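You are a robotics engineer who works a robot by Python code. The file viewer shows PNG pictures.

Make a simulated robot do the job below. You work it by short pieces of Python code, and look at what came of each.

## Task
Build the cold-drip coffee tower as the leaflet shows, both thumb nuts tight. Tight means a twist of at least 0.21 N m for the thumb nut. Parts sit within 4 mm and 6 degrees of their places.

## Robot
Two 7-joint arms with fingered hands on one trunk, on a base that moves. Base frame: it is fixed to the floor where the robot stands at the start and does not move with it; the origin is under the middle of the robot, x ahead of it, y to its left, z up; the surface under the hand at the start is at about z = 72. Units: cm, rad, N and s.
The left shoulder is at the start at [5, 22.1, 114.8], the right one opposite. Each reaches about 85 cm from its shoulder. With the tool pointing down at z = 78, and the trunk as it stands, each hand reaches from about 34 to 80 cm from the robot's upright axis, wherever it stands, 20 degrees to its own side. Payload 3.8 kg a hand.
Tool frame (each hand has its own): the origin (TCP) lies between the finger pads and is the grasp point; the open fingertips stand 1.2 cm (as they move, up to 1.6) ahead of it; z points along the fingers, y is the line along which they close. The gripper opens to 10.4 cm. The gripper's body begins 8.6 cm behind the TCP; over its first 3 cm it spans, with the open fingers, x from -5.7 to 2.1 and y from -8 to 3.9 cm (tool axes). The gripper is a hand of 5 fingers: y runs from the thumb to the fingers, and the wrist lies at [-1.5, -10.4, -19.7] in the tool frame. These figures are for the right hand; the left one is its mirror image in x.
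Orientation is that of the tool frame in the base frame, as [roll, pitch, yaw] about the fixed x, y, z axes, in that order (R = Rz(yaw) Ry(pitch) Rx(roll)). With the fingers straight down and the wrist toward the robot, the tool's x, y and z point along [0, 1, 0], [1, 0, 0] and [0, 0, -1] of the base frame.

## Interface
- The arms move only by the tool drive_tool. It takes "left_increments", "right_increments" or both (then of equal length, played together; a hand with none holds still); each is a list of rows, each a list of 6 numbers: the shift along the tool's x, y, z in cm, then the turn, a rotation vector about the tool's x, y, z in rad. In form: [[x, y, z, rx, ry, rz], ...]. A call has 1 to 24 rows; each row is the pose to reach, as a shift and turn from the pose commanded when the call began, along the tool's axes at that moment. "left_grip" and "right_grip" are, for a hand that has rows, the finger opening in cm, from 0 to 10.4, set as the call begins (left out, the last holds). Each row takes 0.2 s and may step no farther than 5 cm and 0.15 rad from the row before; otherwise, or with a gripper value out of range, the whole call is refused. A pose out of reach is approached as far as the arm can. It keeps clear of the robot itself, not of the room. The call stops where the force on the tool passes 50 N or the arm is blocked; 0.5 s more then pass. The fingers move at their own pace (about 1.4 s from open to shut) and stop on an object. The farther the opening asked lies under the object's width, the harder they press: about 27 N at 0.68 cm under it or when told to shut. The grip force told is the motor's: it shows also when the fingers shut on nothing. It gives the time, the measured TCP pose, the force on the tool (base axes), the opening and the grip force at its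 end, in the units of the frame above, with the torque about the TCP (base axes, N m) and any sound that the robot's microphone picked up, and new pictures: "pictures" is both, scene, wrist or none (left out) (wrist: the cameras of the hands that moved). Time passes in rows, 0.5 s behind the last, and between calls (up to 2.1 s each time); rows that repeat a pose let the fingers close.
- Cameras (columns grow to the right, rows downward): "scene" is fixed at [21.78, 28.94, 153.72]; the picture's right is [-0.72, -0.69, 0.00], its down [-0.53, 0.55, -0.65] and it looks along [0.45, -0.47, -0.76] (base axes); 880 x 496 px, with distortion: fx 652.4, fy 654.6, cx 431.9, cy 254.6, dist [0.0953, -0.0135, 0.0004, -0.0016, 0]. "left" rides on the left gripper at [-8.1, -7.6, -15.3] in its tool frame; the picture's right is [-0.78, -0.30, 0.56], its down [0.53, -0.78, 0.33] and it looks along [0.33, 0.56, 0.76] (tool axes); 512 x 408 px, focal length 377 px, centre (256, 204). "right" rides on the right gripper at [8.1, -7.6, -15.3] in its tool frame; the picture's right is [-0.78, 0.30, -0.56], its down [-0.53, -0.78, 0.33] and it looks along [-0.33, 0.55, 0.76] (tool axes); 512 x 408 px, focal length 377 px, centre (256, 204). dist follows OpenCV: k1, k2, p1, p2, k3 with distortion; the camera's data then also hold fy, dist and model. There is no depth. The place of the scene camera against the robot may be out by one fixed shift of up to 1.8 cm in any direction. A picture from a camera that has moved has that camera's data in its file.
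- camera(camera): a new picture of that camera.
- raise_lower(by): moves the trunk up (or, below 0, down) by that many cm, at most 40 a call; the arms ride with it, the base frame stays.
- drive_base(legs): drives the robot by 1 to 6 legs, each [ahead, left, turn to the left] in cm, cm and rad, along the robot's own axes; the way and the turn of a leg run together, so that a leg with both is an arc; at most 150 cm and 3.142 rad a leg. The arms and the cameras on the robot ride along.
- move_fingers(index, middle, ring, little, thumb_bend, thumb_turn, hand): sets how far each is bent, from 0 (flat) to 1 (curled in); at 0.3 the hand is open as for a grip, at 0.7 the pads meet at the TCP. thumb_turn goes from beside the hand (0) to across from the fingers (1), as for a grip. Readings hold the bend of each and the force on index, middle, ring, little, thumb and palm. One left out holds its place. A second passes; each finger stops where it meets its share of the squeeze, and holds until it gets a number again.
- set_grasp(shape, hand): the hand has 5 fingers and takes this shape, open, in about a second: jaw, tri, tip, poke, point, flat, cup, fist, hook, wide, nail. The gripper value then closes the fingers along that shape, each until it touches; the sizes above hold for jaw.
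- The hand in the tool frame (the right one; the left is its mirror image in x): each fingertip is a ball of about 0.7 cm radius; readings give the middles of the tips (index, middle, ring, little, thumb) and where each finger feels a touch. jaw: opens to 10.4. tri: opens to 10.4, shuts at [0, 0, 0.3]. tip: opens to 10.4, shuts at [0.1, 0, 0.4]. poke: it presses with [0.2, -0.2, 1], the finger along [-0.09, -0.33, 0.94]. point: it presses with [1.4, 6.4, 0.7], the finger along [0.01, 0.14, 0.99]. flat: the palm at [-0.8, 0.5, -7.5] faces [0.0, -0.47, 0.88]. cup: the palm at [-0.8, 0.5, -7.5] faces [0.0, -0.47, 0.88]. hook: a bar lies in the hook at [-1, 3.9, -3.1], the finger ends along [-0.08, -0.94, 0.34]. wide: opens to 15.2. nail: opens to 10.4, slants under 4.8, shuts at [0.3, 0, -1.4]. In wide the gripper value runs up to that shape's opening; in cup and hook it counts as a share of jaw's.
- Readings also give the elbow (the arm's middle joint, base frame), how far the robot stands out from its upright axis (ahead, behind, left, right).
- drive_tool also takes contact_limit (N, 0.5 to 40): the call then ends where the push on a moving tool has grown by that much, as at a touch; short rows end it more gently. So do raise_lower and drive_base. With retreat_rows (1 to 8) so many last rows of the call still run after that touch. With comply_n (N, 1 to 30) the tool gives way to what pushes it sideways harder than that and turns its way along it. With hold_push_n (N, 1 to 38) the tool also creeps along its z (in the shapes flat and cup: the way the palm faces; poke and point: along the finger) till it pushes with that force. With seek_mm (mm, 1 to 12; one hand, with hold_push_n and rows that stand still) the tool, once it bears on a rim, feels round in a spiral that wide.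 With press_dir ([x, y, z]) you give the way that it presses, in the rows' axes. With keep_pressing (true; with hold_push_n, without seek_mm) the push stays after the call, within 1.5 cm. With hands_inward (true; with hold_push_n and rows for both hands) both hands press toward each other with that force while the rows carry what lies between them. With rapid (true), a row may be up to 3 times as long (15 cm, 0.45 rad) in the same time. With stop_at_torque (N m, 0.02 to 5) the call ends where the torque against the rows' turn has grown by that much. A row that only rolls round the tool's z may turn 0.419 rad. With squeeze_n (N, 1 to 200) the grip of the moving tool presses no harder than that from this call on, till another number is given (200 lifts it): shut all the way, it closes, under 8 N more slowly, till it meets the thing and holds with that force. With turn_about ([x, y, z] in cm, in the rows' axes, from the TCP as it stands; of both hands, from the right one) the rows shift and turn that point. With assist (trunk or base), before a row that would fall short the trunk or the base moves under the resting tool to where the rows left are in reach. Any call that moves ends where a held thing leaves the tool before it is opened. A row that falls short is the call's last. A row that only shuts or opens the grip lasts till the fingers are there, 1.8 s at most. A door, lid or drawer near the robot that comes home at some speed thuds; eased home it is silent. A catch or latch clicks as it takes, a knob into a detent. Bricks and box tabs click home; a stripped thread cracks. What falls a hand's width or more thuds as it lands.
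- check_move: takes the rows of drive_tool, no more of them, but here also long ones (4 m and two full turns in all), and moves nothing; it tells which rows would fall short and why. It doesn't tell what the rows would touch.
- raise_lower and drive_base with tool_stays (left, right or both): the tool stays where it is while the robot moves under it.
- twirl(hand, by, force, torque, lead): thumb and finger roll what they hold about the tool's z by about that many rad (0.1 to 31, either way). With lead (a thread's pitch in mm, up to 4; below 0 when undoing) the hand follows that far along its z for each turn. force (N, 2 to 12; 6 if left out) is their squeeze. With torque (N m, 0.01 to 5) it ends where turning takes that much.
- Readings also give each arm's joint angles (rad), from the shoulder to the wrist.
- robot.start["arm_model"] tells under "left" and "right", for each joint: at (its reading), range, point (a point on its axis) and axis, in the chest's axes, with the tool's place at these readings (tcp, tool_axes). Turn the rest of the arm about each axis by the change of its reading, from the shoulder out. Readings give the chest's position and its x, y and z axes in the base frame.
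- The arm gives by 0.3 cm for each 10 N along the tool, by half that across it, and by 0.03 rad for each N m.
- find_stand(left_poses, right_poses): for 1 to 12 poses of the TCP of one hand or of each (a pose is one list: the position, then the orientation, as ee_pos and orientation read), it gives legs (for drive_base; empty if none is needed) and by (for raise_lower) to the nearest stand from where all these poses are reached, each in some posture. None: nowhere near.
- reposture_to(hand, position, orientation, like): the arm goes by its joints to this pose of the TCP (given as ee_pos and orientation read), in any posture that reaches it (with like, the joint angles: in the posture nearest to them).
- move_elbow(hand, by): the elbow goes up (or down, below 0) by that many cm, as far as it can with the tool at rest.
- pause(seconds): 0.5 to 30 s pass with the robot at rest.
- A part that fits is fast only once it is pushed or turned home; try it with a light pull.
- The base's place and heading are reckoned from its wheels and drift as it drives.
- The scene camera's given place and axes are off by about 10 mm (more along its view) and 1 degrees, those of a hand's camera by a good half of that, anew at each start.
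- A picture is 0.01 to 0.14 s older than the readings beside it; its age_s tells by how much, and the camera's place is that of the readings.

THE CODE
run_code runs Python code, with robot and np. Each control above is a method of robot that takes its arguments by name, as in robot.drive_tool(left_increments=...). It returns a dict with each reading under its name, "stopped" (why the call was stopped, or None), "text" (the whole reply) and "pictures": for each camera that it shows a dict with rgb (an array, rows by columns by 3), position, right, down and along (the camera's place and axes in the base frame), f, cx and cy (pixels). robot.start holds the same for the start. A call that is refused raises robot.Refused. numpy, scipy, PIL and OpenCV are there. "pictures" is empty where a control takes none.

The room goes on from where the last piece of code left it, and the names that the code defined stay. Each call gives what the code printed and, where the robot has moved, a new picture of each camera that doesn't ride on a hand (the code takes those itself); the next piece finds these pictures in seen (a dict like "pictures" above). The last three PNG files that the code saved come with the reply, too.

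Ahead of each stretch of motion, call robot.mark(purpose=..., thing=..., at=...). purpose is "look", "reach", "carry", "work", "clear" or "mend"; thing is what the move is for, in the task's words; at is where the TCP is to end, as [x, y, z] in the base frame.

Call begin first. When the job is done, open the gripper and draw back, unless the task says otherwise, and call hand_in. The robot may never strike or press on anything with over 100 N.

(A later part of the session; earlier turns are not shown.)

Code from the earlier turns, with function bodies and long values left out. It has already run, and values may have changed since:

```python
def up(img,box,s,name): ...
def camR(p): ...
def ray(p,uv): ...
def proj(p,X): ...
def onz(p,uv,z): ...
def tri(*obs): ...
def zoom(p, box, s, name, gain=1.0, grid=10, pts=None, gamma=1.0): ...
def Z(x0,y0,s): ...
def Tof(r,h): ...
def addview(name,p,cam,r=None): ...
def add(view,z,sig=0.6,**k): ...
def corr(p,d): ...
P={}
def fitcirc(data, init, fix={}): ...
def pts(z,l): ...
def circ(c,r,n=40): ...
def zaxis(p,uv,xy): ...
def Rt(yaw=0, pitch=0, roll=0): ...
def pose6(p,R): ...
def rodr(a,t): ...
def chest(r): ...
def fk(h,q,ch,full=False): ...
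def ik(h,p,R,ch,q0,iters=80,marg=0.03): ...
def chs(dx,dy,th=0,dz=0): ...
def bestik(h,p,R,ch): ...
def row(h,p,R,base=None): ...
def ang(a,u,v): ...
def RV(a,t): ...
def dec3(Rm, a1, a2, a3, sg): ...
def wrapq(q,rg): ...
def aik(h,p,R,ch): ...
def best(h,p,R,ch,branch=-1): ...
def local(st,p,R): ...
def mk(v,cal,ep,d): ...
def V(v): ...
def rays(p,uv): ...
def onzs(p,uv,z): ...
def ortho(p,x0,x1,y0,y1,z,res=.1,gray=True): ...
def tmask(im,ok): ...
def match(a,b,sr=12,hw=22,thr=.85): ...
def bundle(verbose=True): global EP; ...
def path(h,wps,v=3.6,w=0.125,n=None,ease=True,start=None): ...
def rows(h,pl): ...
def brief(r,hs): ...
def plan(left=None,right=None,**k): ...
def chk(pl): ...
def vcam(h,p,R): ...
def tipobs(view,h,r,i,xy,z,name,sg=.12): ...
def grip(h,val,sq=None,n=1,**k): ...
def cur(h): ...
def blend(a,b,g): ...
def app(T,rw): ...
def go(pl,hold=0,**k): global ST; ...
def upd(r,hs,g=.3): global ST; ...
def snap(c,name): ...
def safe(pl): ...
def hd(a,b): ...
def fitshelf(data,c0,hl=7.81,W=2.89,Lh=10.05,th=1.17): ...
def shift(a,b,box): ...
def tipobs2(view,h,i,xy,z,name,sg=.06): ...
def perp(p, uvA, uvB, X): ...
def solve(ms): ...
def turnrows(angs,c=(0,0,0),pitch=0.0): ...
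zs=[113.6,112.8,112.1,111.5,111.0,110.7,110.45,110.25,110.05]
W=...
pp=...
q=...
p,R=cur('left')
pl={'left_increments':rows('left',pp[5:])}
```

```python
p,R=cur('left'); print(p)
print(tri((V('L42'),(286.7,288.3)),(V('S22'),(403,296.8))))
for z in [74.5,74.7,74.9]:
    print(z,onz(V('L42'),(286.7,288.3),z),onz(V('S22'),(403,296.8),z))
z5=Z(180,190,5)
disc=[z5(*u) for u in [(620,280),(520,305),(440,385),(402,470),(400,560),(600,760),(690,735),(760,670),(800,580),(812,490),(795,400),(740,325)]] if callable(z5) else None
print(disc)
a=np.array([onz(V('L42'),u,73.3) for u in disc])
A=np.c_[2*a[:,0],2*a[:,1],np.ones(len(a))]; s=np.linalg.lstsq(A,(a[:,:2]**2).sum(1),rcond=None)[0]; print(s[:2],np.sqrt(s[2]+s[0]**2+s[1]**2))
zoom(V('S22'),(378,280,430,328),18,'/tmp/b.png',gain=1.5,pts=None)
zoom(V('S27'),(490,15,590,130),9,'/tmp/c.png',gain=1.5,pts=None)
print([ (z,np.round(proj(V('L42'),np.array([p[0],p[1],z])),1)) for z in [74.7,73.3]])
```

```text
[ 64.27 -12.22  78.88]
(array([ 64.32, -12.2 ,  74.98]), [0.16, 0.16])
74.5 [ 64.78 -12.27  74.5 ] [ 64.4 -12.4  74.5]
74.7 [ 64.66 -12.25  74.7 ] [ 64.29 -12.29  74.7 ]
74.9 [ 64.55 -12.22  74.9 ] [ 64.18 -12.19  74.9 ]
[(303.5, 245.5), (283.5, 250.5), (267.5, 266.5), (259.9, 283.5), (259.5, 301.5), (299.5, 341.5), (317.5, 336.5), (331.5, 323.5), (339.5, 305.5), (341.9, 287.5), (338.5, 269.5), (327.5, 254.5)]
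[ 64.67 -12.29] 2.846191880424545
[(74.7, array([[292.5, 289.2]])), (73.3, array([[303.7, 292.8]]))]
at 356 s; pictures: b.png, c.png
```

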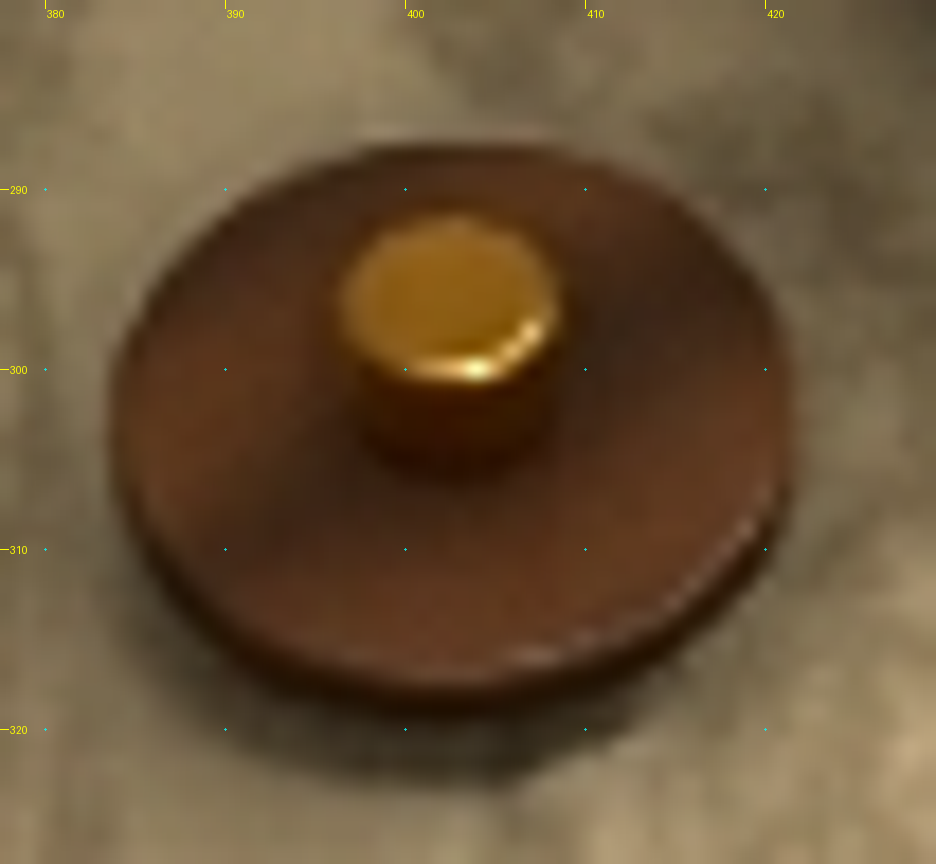

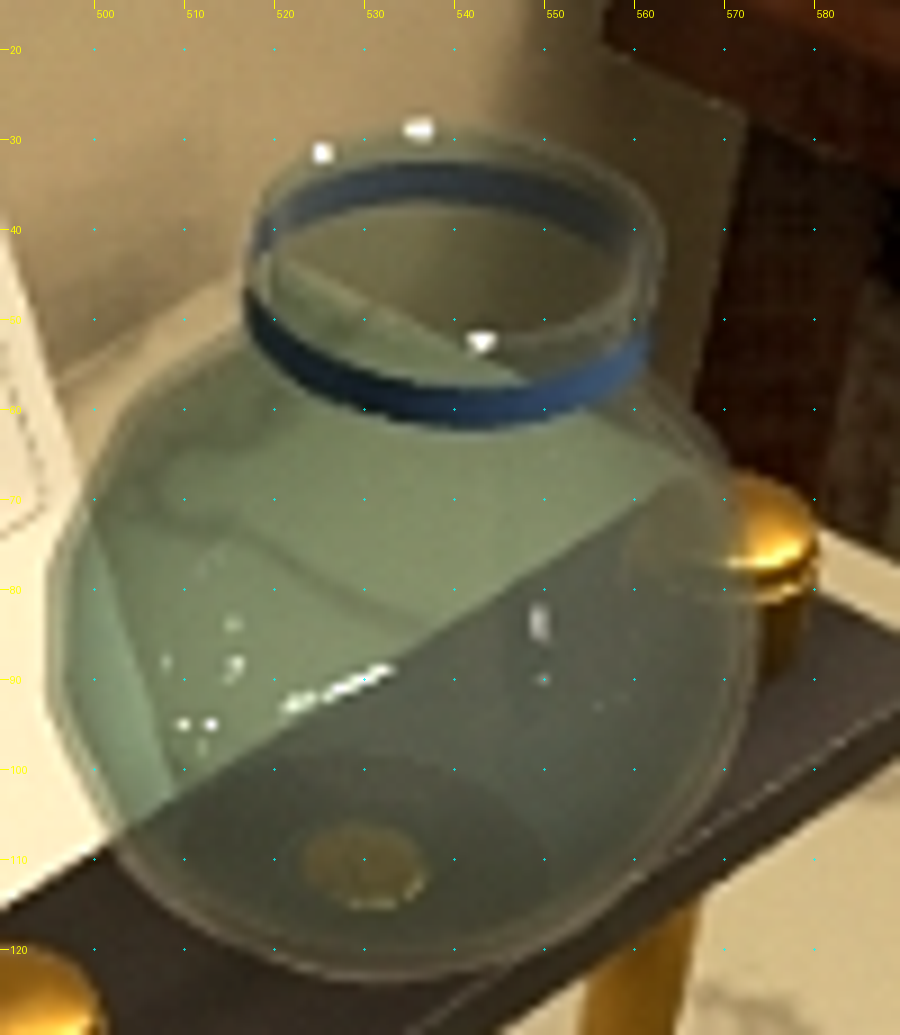

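```python
p,R=cur('left')
q=np.array([64.54,-12.26])
zs=[77.7,76.6,75.8,75.2,74.9,74.7]
pl={'left_increments':rows('left',[(np.array([q[0],q[1],z]),Rt(-60)) for z in zs])}
r=go(pl,contact_limit=2.5)
snap('left','L43'); snap('scene','S28')
zoom(V('L43'),(180,190,340,360),6,'/tmp/a.png',gain=1.3)
zoom(V('S28'),(370,260,440,330),12,'/tmp/b.png',gain=1.5)
p,R=cur('left'); print(p)
print([ (z,np.round(proj(V('L43'),np.array([p[0],p[1],z])),1)) for z in [74.85,73.45]])
```

```text
left reading-plan [-0.19  0.07  0.  ] rot [0.001, 0.002, -0.002]
t 358.2 stopped: None
left [ 64.35 -12.19  74.7 ] yaw -60.1 z [-0.002, 0.001, -1.0] F [0.6, 0.4, 0.9] M [-0.03, 0.01, -0.01] open 3.74 grip 0.1 ff [0.0, 0.0, 0.1, 0.0, 0.0, 0.0] elbow [48.29, 24.55, 109.22] q [1.278, 1.159, -1.71, 1.932, 0.963, -0.524, 0.36]
  > left joints allow a turn about the tool's z of: [0.0, -2.793]
[ 64.48 -12.24  74.7 ]
[(74.85, array([[247.9, 276.9]])), (73.45, array([[263.4, 281.8]]))]
at 358 s; pictures: scene, a.png, b.png
```

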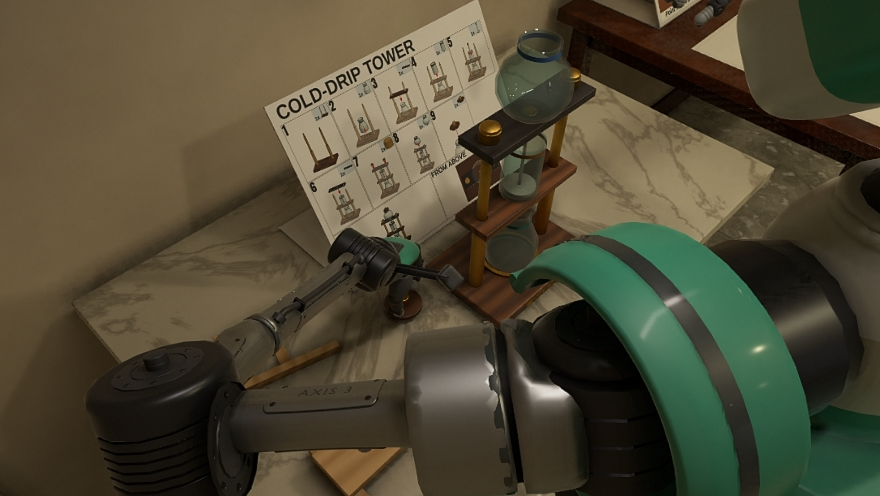

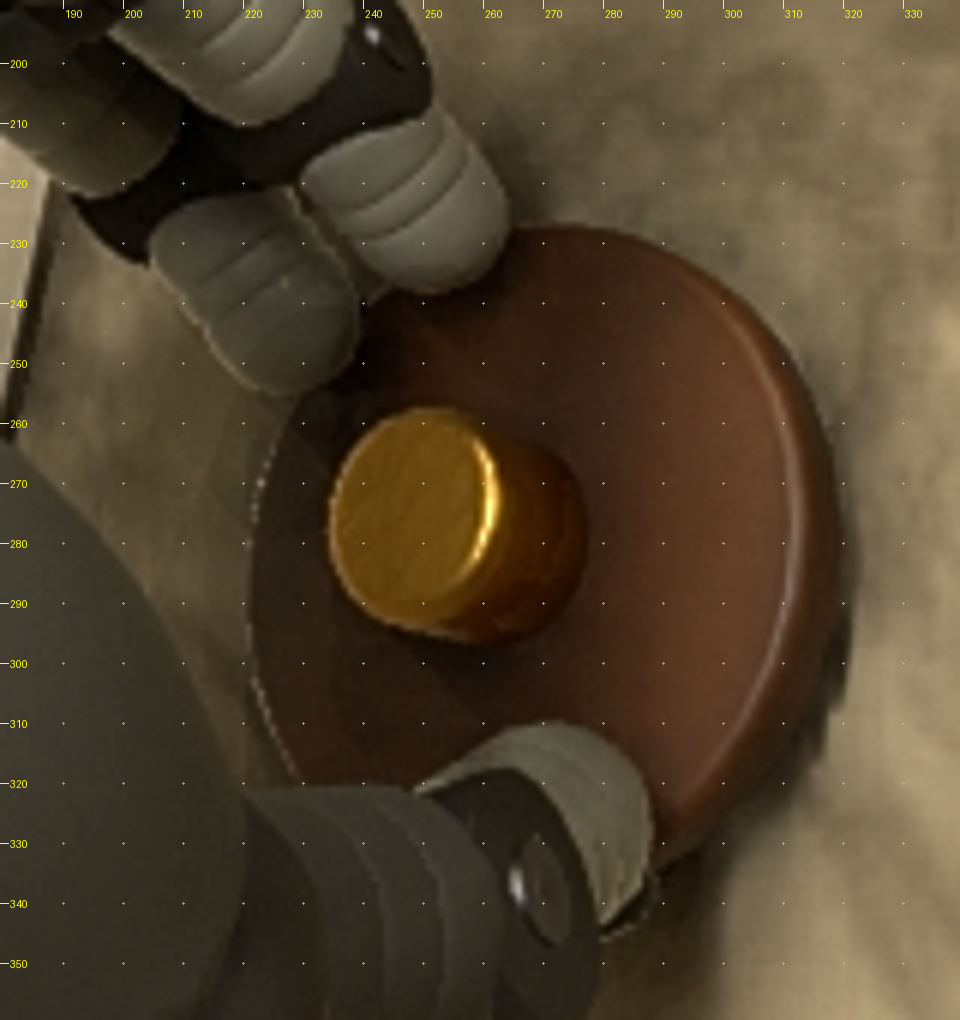

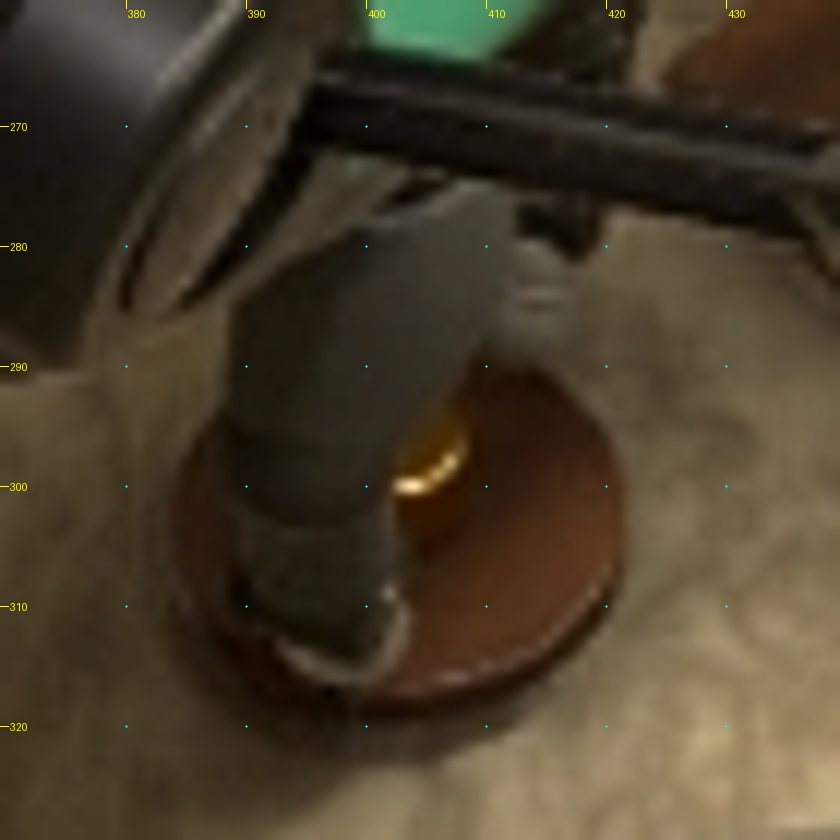

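```python
r=grip('left',0,8,n=2)
snap('left','L44')
zoom(V('L44'),(180,190,340,360),6,'/tmp/a.png',gain=1.3)
```

```text
left reading-plan [-0.12  0.07 -0.01] rot [0.001, 0.001, -0.001]
t 360.1 stopped: None
left [ 64.36 -12.17  74.69] yaw -60.1 z [-0.002, 0.001, -1.0] F [0.2, 0.0, 0.4] M [0.02, -0.01, -0.01] open 1.35 grip 5.2 ff [1.7, 1.9, 0.0, 0.1, 3.0, 0.0] elbow [48.29, 24.55, 109.22] q [1.278, 1.159, -1.71, 1.934, 0.962, -0.524, 0.36]
  > left_mean force: [0.31, -0.07, 0.05]
  > left_touch: [[-0.44, 0.77, 0.43], [0.59, 0.69, 0.31], -, -, [0.07, -0.92, 0.3]]
  > right_mean force: [0.01, 0.01, 0.09]
  > left joints allow a turn about the tool's z of: [0.0, -2.793]
[[-0.78, 1.12, 0.44], [0.95, 1.21, 0.31], [2.46, -0.73, -5.73], [3.62, -0.73, -6.37], [0.03, -1.51, 0.3]]
at 360 s; pictures: scene, a.png
```

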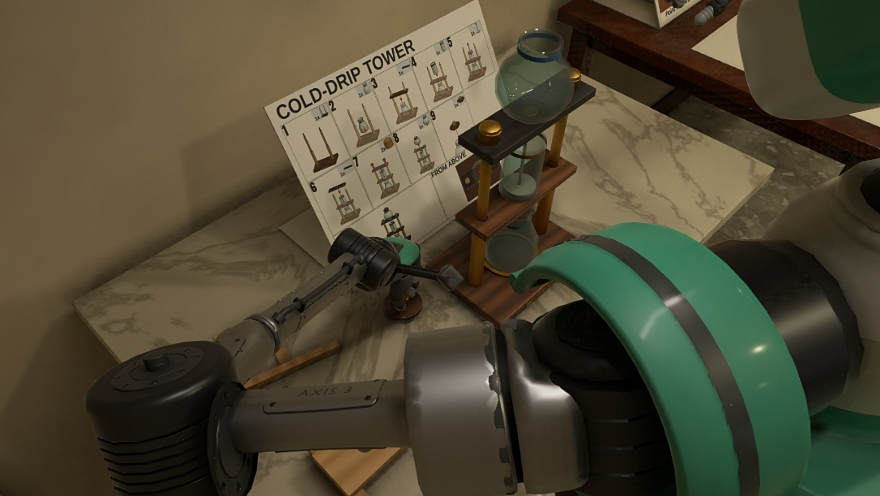

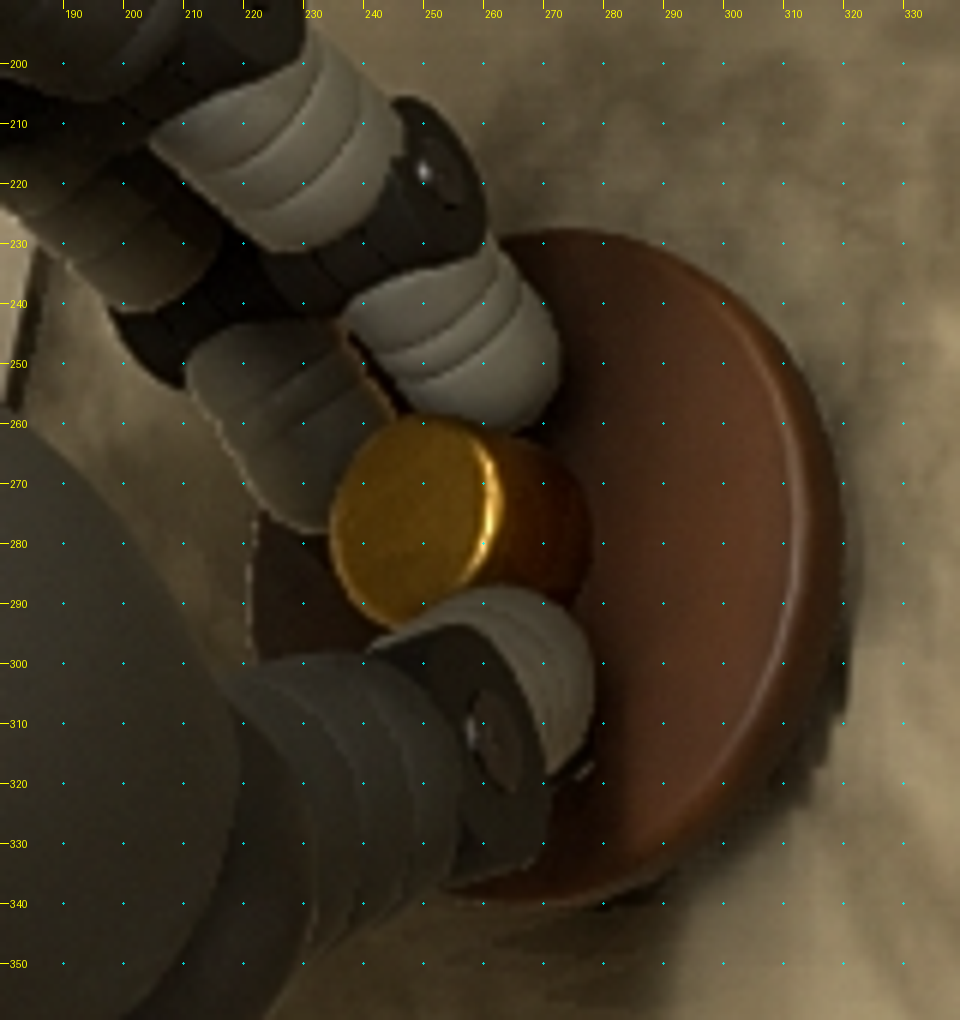

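```python
rim=tri((V('S27'),(540,41.3)),(V('R47'),(214.5,81)))
print('rim',rim)
p,R=cur('left')
W=[(np.array([64.3,-12.2,99.0]),Rt(-58)),(np.array([63.2,-14.5,113.0]),Rt(-48)),(np.array([60.5,-23.0,117.3]),Rt(-31)),(np.array([58.65,-29.85,116.6]),Rt(-20)),(np.array([58.65,-29.85,115.2]),Rt(-20))]
pp=[(p+[0,0,0.6],R),(p+[0,0,1.8],R)]+path('left',W,v=3.3,w=0.11,start=(p+[0,0,1.8],R))
for q,Rq in pp:
    print(np.round(q,1), round(np.degrees(np.arctan2(Rq[1,1],Rq[0,1])),1))
pl={'left_increments':rows('left',pp)}
if len(pp)<=24 and safe(pl):
    robot.mark(purpose='carry', thing='lid', at=[58.65,-29.85,113.1])
    r=go(pl)
    snap('left','L45'); snap('scene','S29'); snap('right','R48')
    zoom(V('L45'),(180,190,380,380),5,'/tmp/a.png',gain=1.3)
    zoom(V('S29'),(490,0,590,100),9,'/tmp/b.png',gain=1.3)
    zoom(V('R48'),(170,10,290,130),8,'/tmp/c.png',gain=1.3)
```

```text
rim (array([ 58.63, -30.12, 111.16]), [0.02, 0.02])
[ 64.4 -12.2  75.3] -60.0
[ 64.4 -12.2  76.5] -60.0
[ 64.4 -12.2  78.1] -60.0
[ 64.4 -12.2  80.9] -60.0
[ 64.4 -12.2  84.1] -59.8
[ 64.4 -12.2  87.3] -59.5
[ 64.4 -12.2  90.5] -59.2
[ 64.4 -12.2  93.7] -58.8
[ 64.3 -12.2  96.8] -58.4
[ 64.3 -12.2 100. ] -57.8
[ 64.2 -12.4 103.2] -56.6
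[ 64.  -12.8 106.3] -54.8
[ 63.7 -13.4 109.5] -52.3
[ 63.3 -14.3 112.5] -48.8
[ 62.6 -16.2 114.8] -43.8
[ 61.7 -18.9 116.3] -38.5
[ 60.9 -21.8 117.2] -33.1
[ 60.  -24.9 117.3] -27.9
[ 59.2 -27.9 117.1] -23.0
[ 58.6 -29.8 116.3] -20.0
[ 58.6 -29.8 115.2] -20.0
21 rows every row is in reach
left reading-plan [0.16 0.06 0.02] rot [-0.006, -0.001, 0.0]
t 364.8 stopped: None
left [ 58.81 -29.79 115.22] yaw -20.0 z [0.001, -0.006, -1.0] F [0.6, -0.4, -0.4] M [-0.01, 0.04, -0.01] open 1.03 grip 5.2 ff [1.9, 2.9, 0.0, 0.0, 4.4, 0.0] elbow [54.03, 6.77, 126.54] q [2.114, 0.489, -1.421, 1.838, 1.374, -1.672, 1.346]
  > left_touch: [[-0.61, 0.61, 0.43], [0.65, 0.68, 0.49], -, -, [-0.02, -0.8, 0.33]]
  > left joints allow a turn about the tool's z of: [2.618, -1.745]
at 365 s; pictures: scene, a.png, b.png, c.png
```

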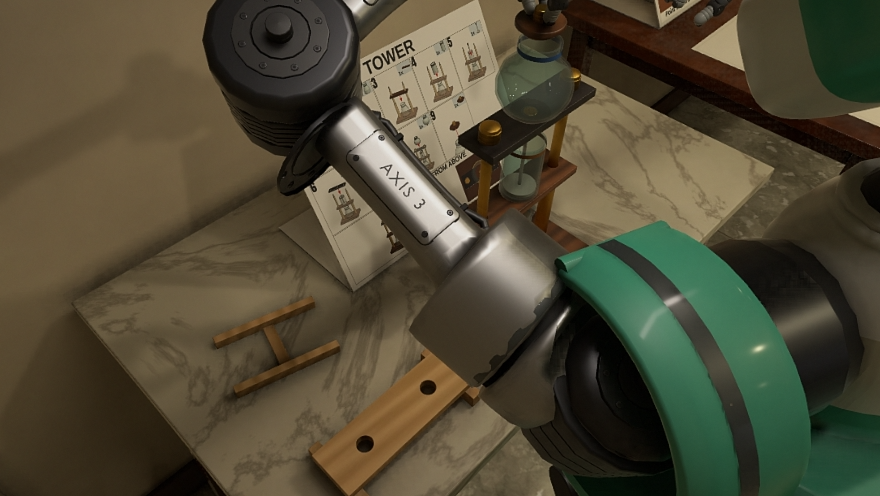

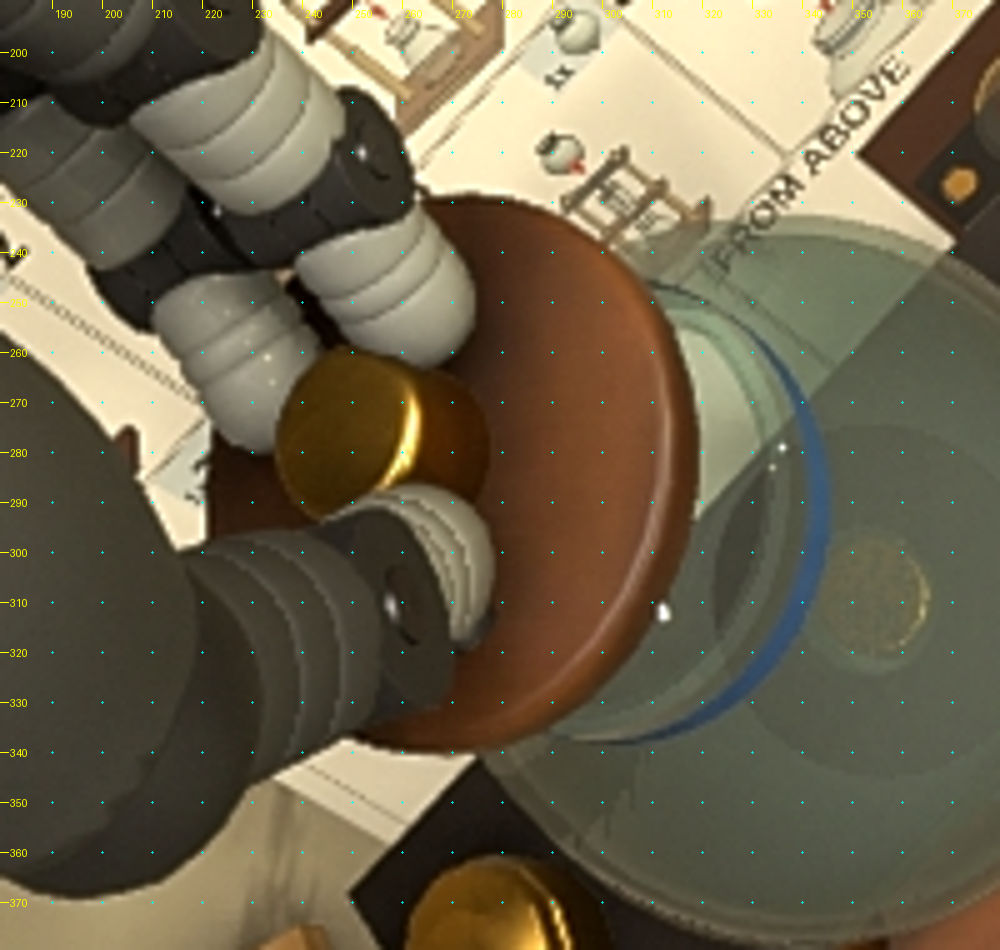

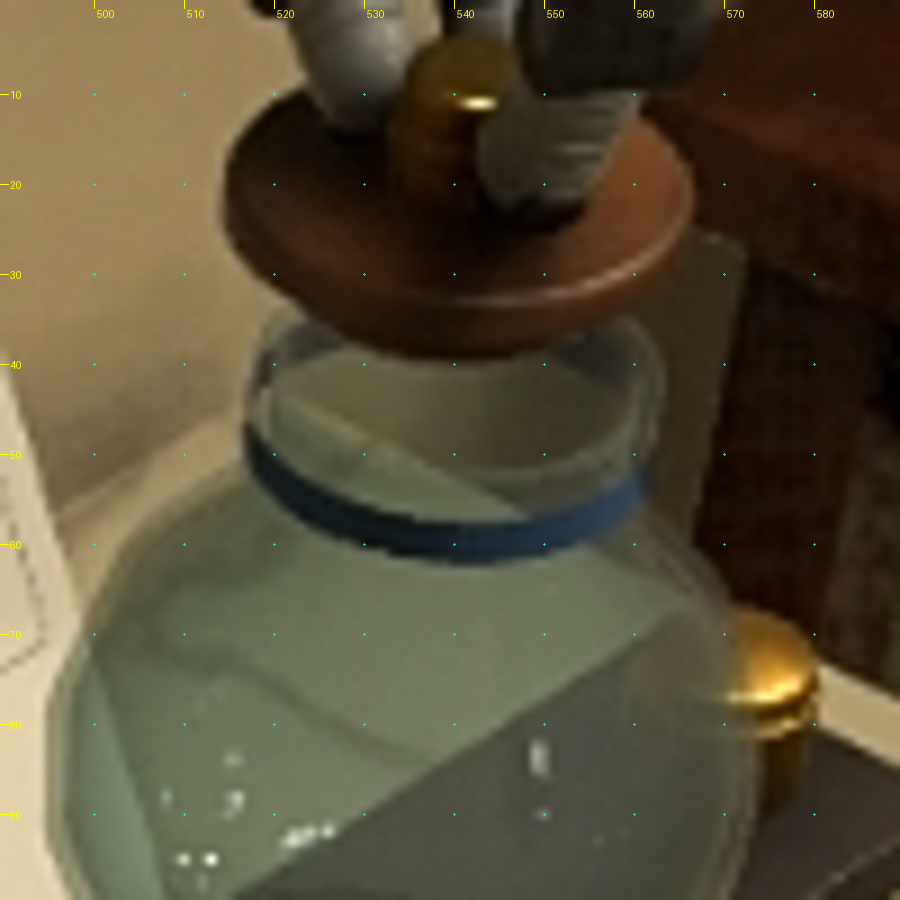

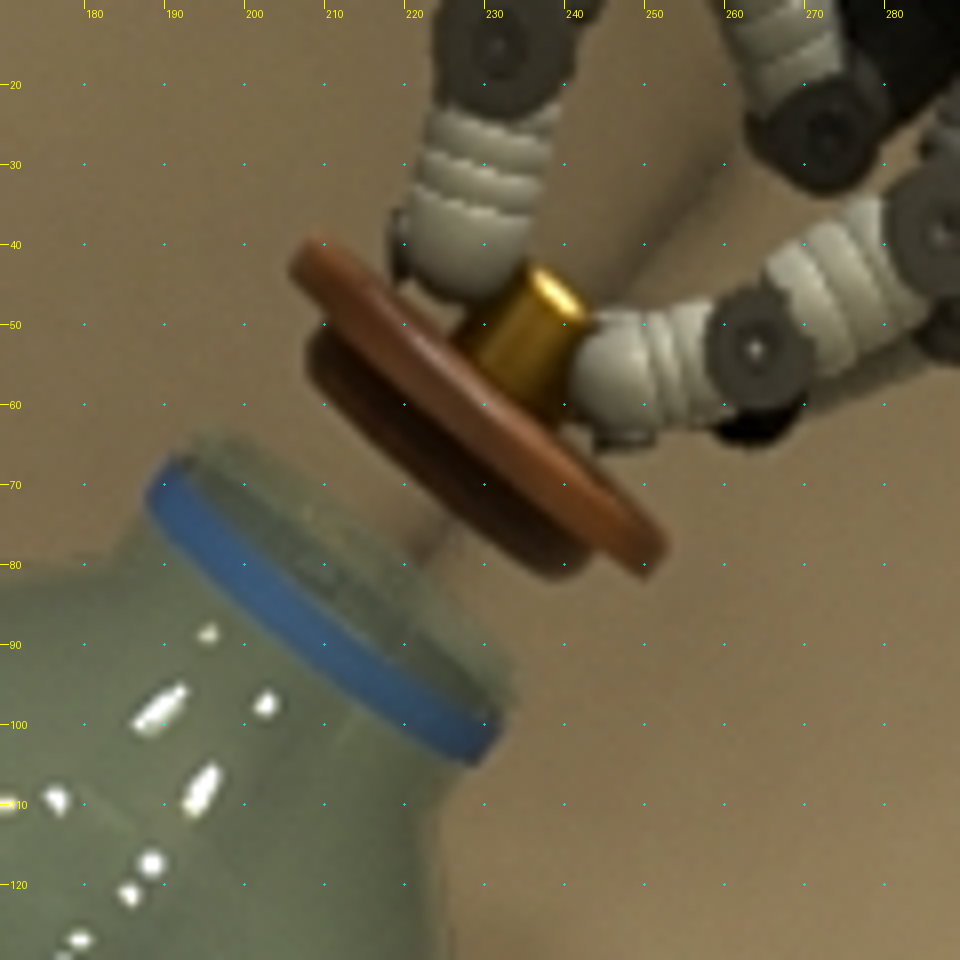

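```python
X=np.array([58.6,-30.1,112.0])
off=solve([perp(V('R48'),(229.4,60.3),(210.1,85.5),X),perp(V('S29'),(540.3,21.3),(539.2,47.2),X)])
print(tri((V('R48'),(229.4,60.3)),(V('S29'),(540.3,21.3))), tri((V('R48'),(210.1,85.5)),(V('S29'),(539.2,47.2))))
# left camera cross-check: circle fits
z5=Z(180,190,5)
def cfit(v,uvs,z):
    a=np.array([onz(v,u,z) for u in uvs]); A=np.c_[2*a[:,0],2*a[:,1],np.ones(len(a))]; s=np.linalg.lstsq(A,(a[:,:2]**2).sum(1),rcond=None)[0]
    return np.round([s[0],s[1],np.sqrt(s[2]+s[0]**2+s[1]**2)],2)
band=[z5(*u) for u in [(655,283),(720,308),(780,365),(818,440),(830,520),(815,600),(775,670),(710,722),(640,745),(580,742)]]
lid=[z5(*u) for u in [(470,195),(560,212),(630,270),(683,360),(698,460),(685,550),(640,650),(570,720),(470,752),(390,745)]]
print('band',cfit(V('L45'),band,110.2),'lid',cfit(V('L45'),lid,113.5))
print(cur('left')[0])
```

```text
n [ 0.87 -0.49] off 0.06 zA 113.64 zB 110.52
  n [-0.84 -0.55] off -0.31 zA 113.59 zB 110.46
offset [0.21 0.25] res [0. 0.]
(array([ 58.76, -29.79, 113.65]), [0.04, 0.04]) (array([ 58.55, -30.01, 110.51]), [0.01, 0.01])
band [ 58.59 -29.96   2.66] lid [ 58.73 -29.75   2.87]
[ 58.74 -29.82 115.21]
at 365 s; pictures: none, as the robot has not moved
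```

```python
p,R=cur('left')
q=p+[-0.18,-0.23,0]
zs=[114.7,114.25,113.9,113.6,113.35,113.15,112.95,112.75,112.6]
pl={'left_increments':rows('left',[(np.array([q[0],q[1],z]),R) for z in zs])}
r=go(pl,contact_limit=2.5)
snap('left','L46'); snap('scene','S30'); snap('right','R49')
zoom(V('L46'),(180,190,380,380),5,'/tmp/a.png',gain=1.3)
zoom(V('S30'),(490,0,590,100),9,'/tmp/b.png',gain=1.3)
zoom(V('R49'),(170,10,290,130),8,'/tmp/c.png',gain=1.3)
```

```text
left reading-plan [-0.03 -0.04  0.64] rot [-0.002, -0.001, -0.002]
t 367.1 stopped: stopped in row 9 (left hand): the force on the tool changed by as much as was asked; the commanded pose now lies on the row's line, as far along as the tool got
left [ 58.53 -30.09 113.24] yaw -20.1 z [0.001, -0.005, -1.0] F [0.3, 0.7, -0.6] M [0.0, -0.01, -0.01] open 1.13 grip 6.9 ff [2.6, 4.8, 0.0, 0.0, 5.6, 0.0] elbow [54.43, 7.01, 125.71] q [2.08, 0.494, -1.436, 1.878, 1.34, -1.655, 1.381]
  > left_touch: [[-0.54, 0.74, 0.35], [0.68, 0.72, 0.39], -, -, [0.11, -0.85, 0.31]]
  > left joints allow a turn about the tool's z of: [2.793, -1.92]
  > stopped in row 9 (left hand): the force on the tool changed by as much as was asked; the commanded pose now lies on the row's line, as far along as the tool got
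at 367 s; pictures: scene, a.png, b.png, c.png
```

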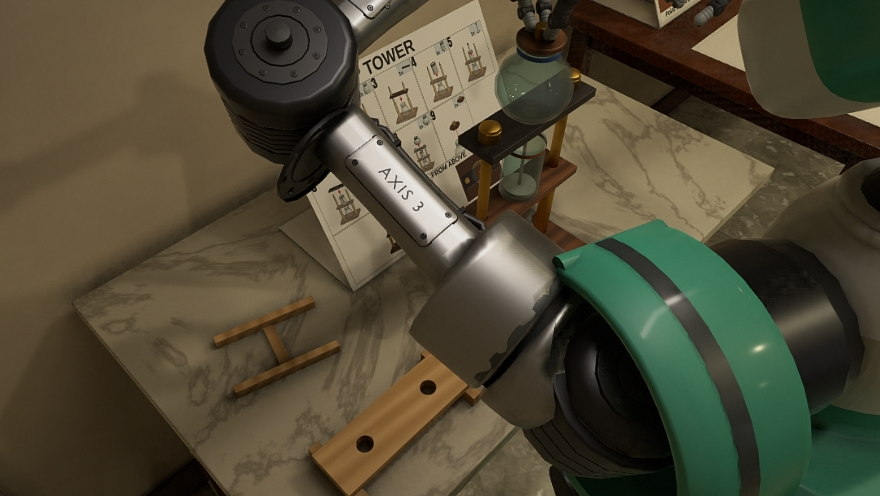

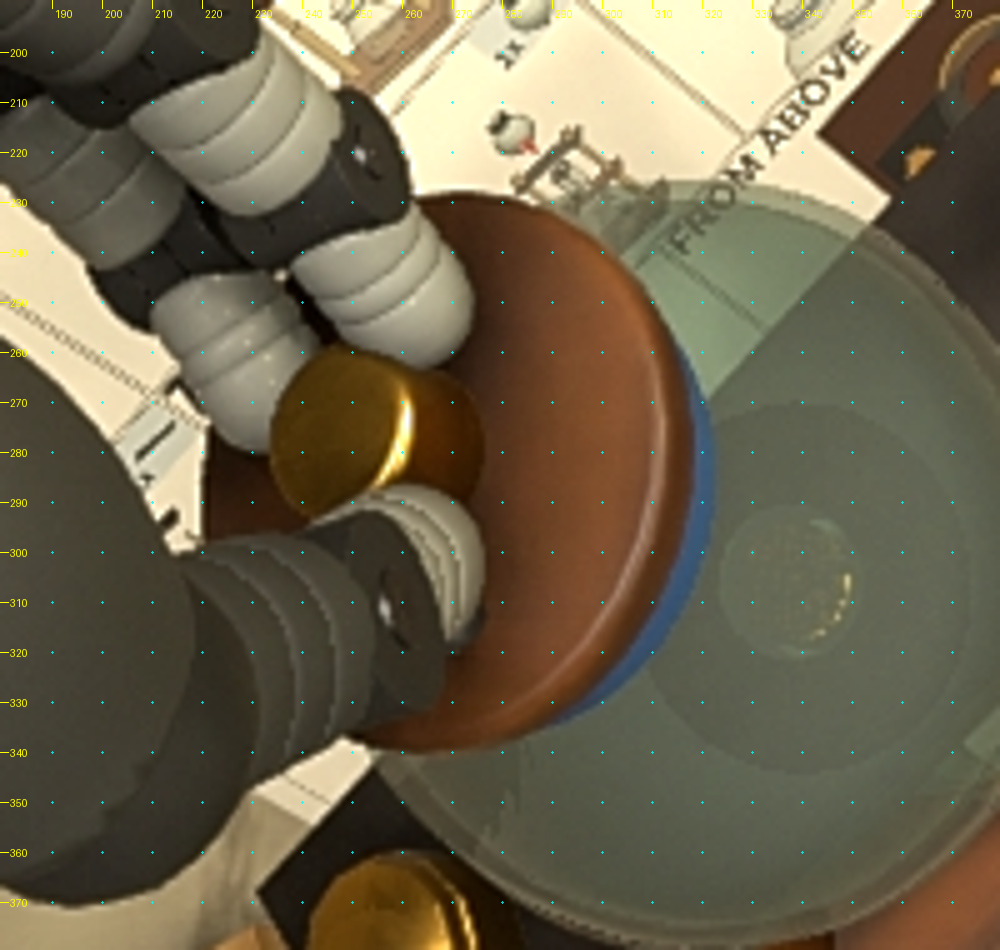

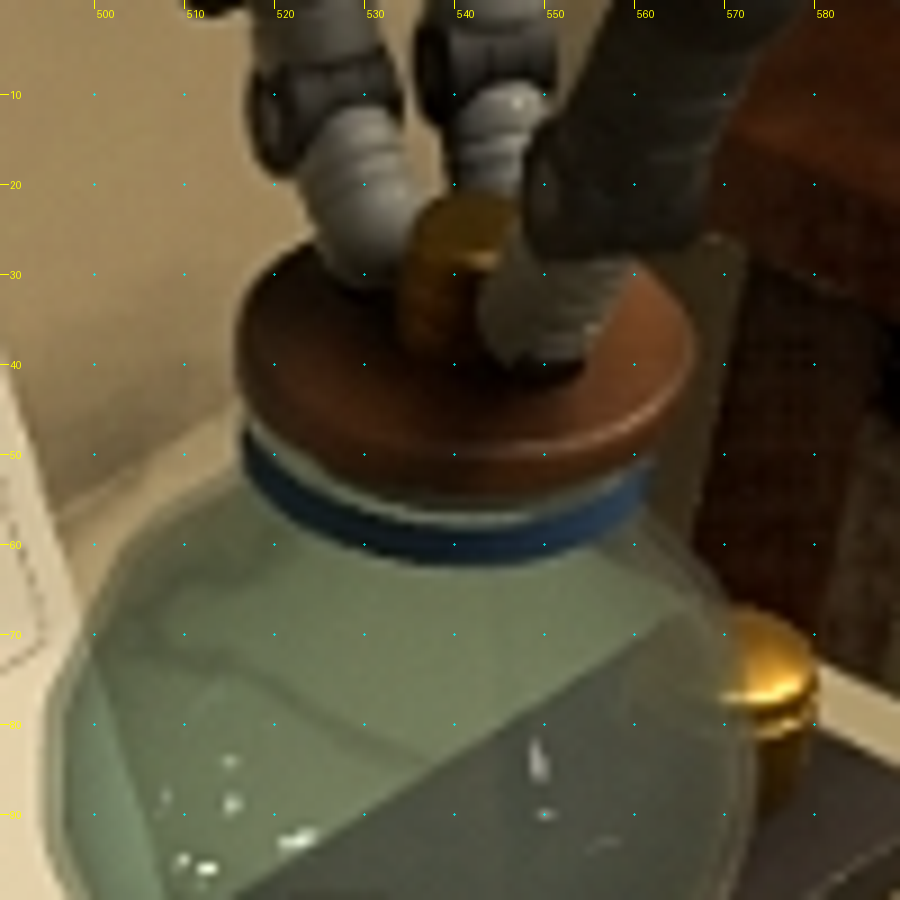

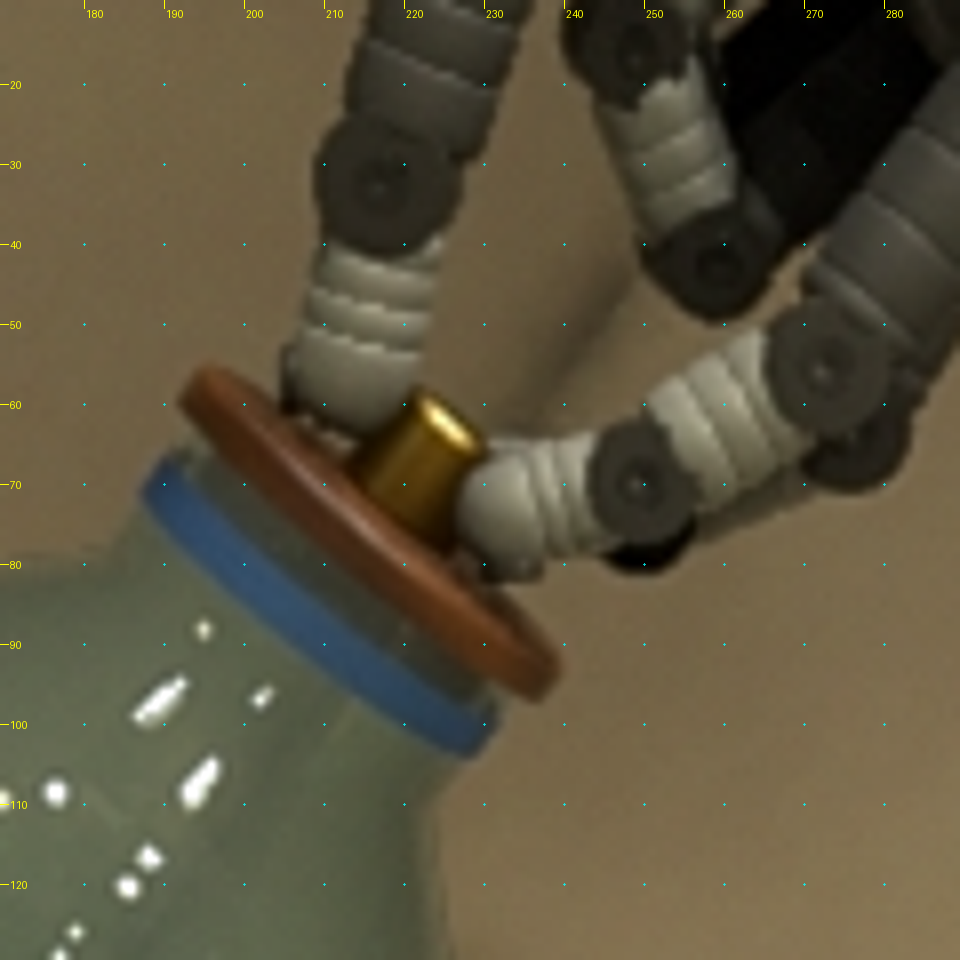

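```python
p,R=cur('left')
top=p+[0,0,3.0]
pp=[(p,R),(p,R),(p+[0,0,1.2],R),(top,R)]+path('left',[(p+[-0.4,3.0,6.0],Rt(-23)),(np.array([55.5,-9.0,118.5]),Rt(-55))],v=3.4,w=0.11,start=(top,R))
for q,Rq in pp:
    print(np.round(q,1), round(np.degrees(np.arctan2(Rq[1,1],Rq[0,1])),1))
pl={'left_increments':rows('left',pp)}
if safe(pl):
    robot.mark(purpose='clear', thing='lid', at=[55.5,-9.0,118.5])
    r=go(pl,left_grip=5.5)
    snap('left','L47'); snap('scene','S31'); snap('right','R50')
    zoom(V('L47'),(0,0,512,408),2,'/tmp/a.png',gain=1.2,grid=1000)
    zoom(V('S31'),(400,0,640,340),3,'/tmp/b.png',gain=1.3,grid=1000)
    zoom(V('R50'),(0,20,300,408),3,'/tmp/c.png',gain=1.3,grid=1000)
```

```text
[ 58.5 -30.1 113.2] -20.1
[ 58.5 -30.1 113.2] -20.1
[ 58.5 -30.1 114.4] -20.1
[ 58.5 -30.1 116.2] -20.1
[ 58.4 -29.2 117.5] -20.8
[ 58.1 -27.1 119.2] -23.0
[ 57.7 -24.  119.2] -26.9
[ 57.3 -21.  119.2] -31.7
[ 56.8 -17.9 119.1] -37.1
[ 56.4 -14.9 119. ] -42.9
[ 56.  -12.  118.8] -48.7
[ 55.6  -9.9 118.6] -53.0
[ 55.5  -9.  118.5] -55.0
13 rows every row is in reach
left reading-plan [-0.09  0.14 -0.02] rot [-0.001, -0.005, 0.003]
t 371.4 stopped: None
left [ 55.41  -8.86 118.48] yaw -54.8 z [0.005, -0.001, -1.0] F [-0.7, 0.9, 0.2] M [0.0, 0.0, 0.0] open 5.5 grip 0.0 ff [0.0, 0.0, 0.0, 0.0, 0.0, 0.0] elbow [45.74, 27.34, 119.87] q [1.977, 1.29, -1.044, 2.213, 1.861, -1.546, 0.45]
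  > left joints allow a turn about the tool's z of: [2.269, -2.618]
at 371 s; pictures: scene, a.png, b.png, c.png
```

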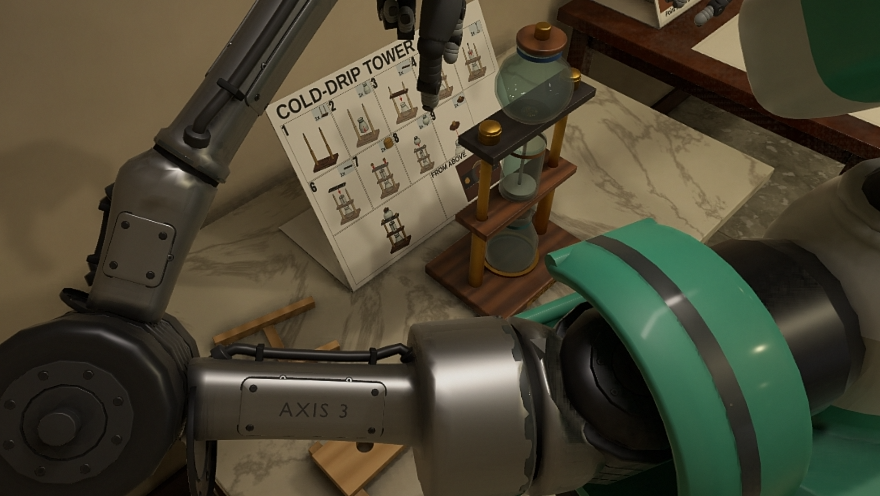

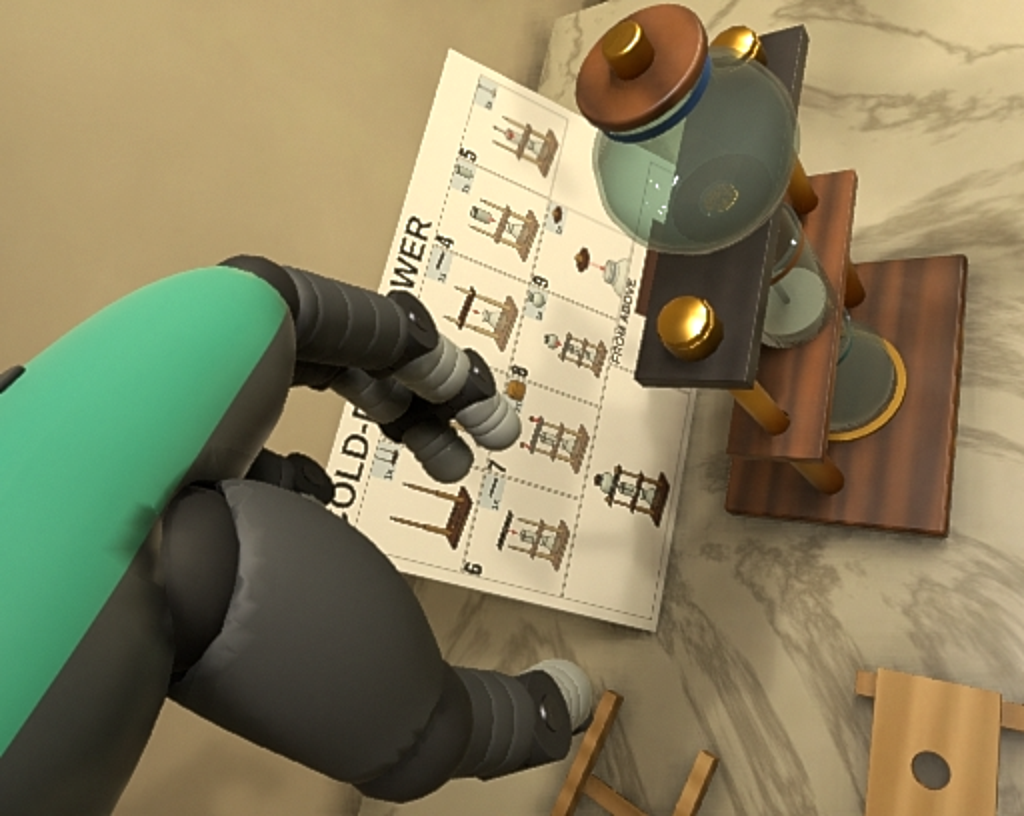

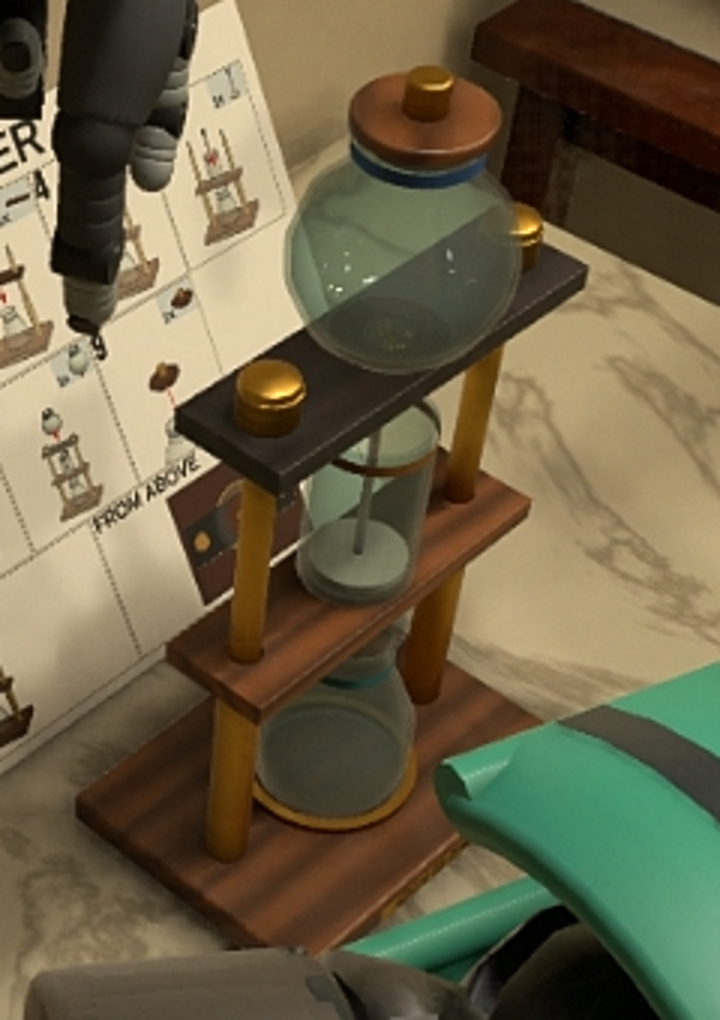

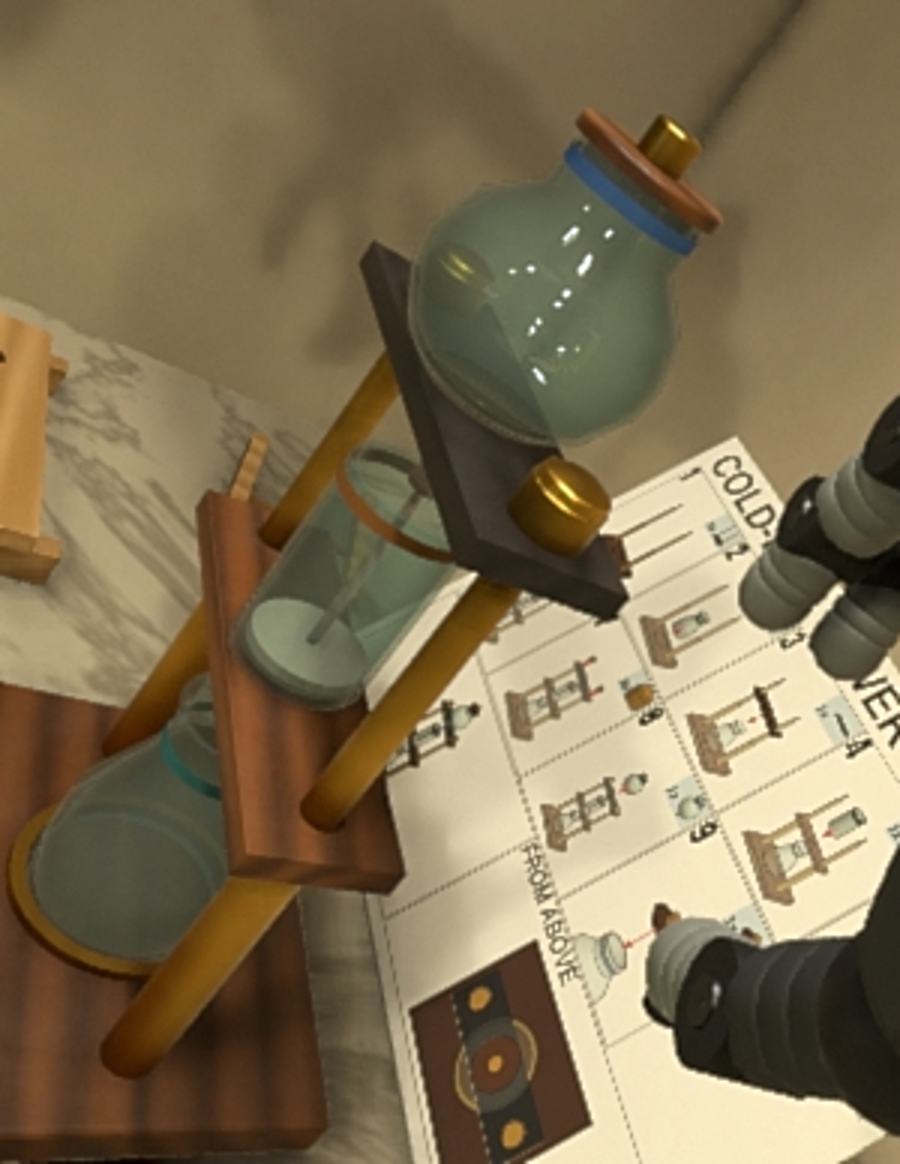

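```python
print('tower shift',shift('S7','S31',(425,255,500,315)))
print('left nut',shift('S22','S31',(470,115,500,150)))
zoom(V('R50'),(175,40,255,120),12,'/tmp/a.png',gain=1.4)
zoom(V('S31'),(500,10,585,130),9,'/tmp/b.png',gain=1.4)
X=np.array([58.6,-30.1,111.0])
off=solve([perp(V('R50'),(216.3,77),(210.1,85.5),X),perp(V('S31'),(541.3,38.5),(539.4,47.4),X)])
```

```text
tower shift (array([-0.29, -0.12], dtype=float32), 0.976)
left nut (array([-0.11,  0.04], dtype=float32), 0.998)
  n [ 0.87 -0.49] off -0.00 zA 111.57 zB 110.52
  n [-0.84 -0.55] off 0.06 zA 111.56 zB 110.44
offset [-0.03 -0.06] res [ 0. -0.]
at 371 s; pictures: a.png, b.png
```

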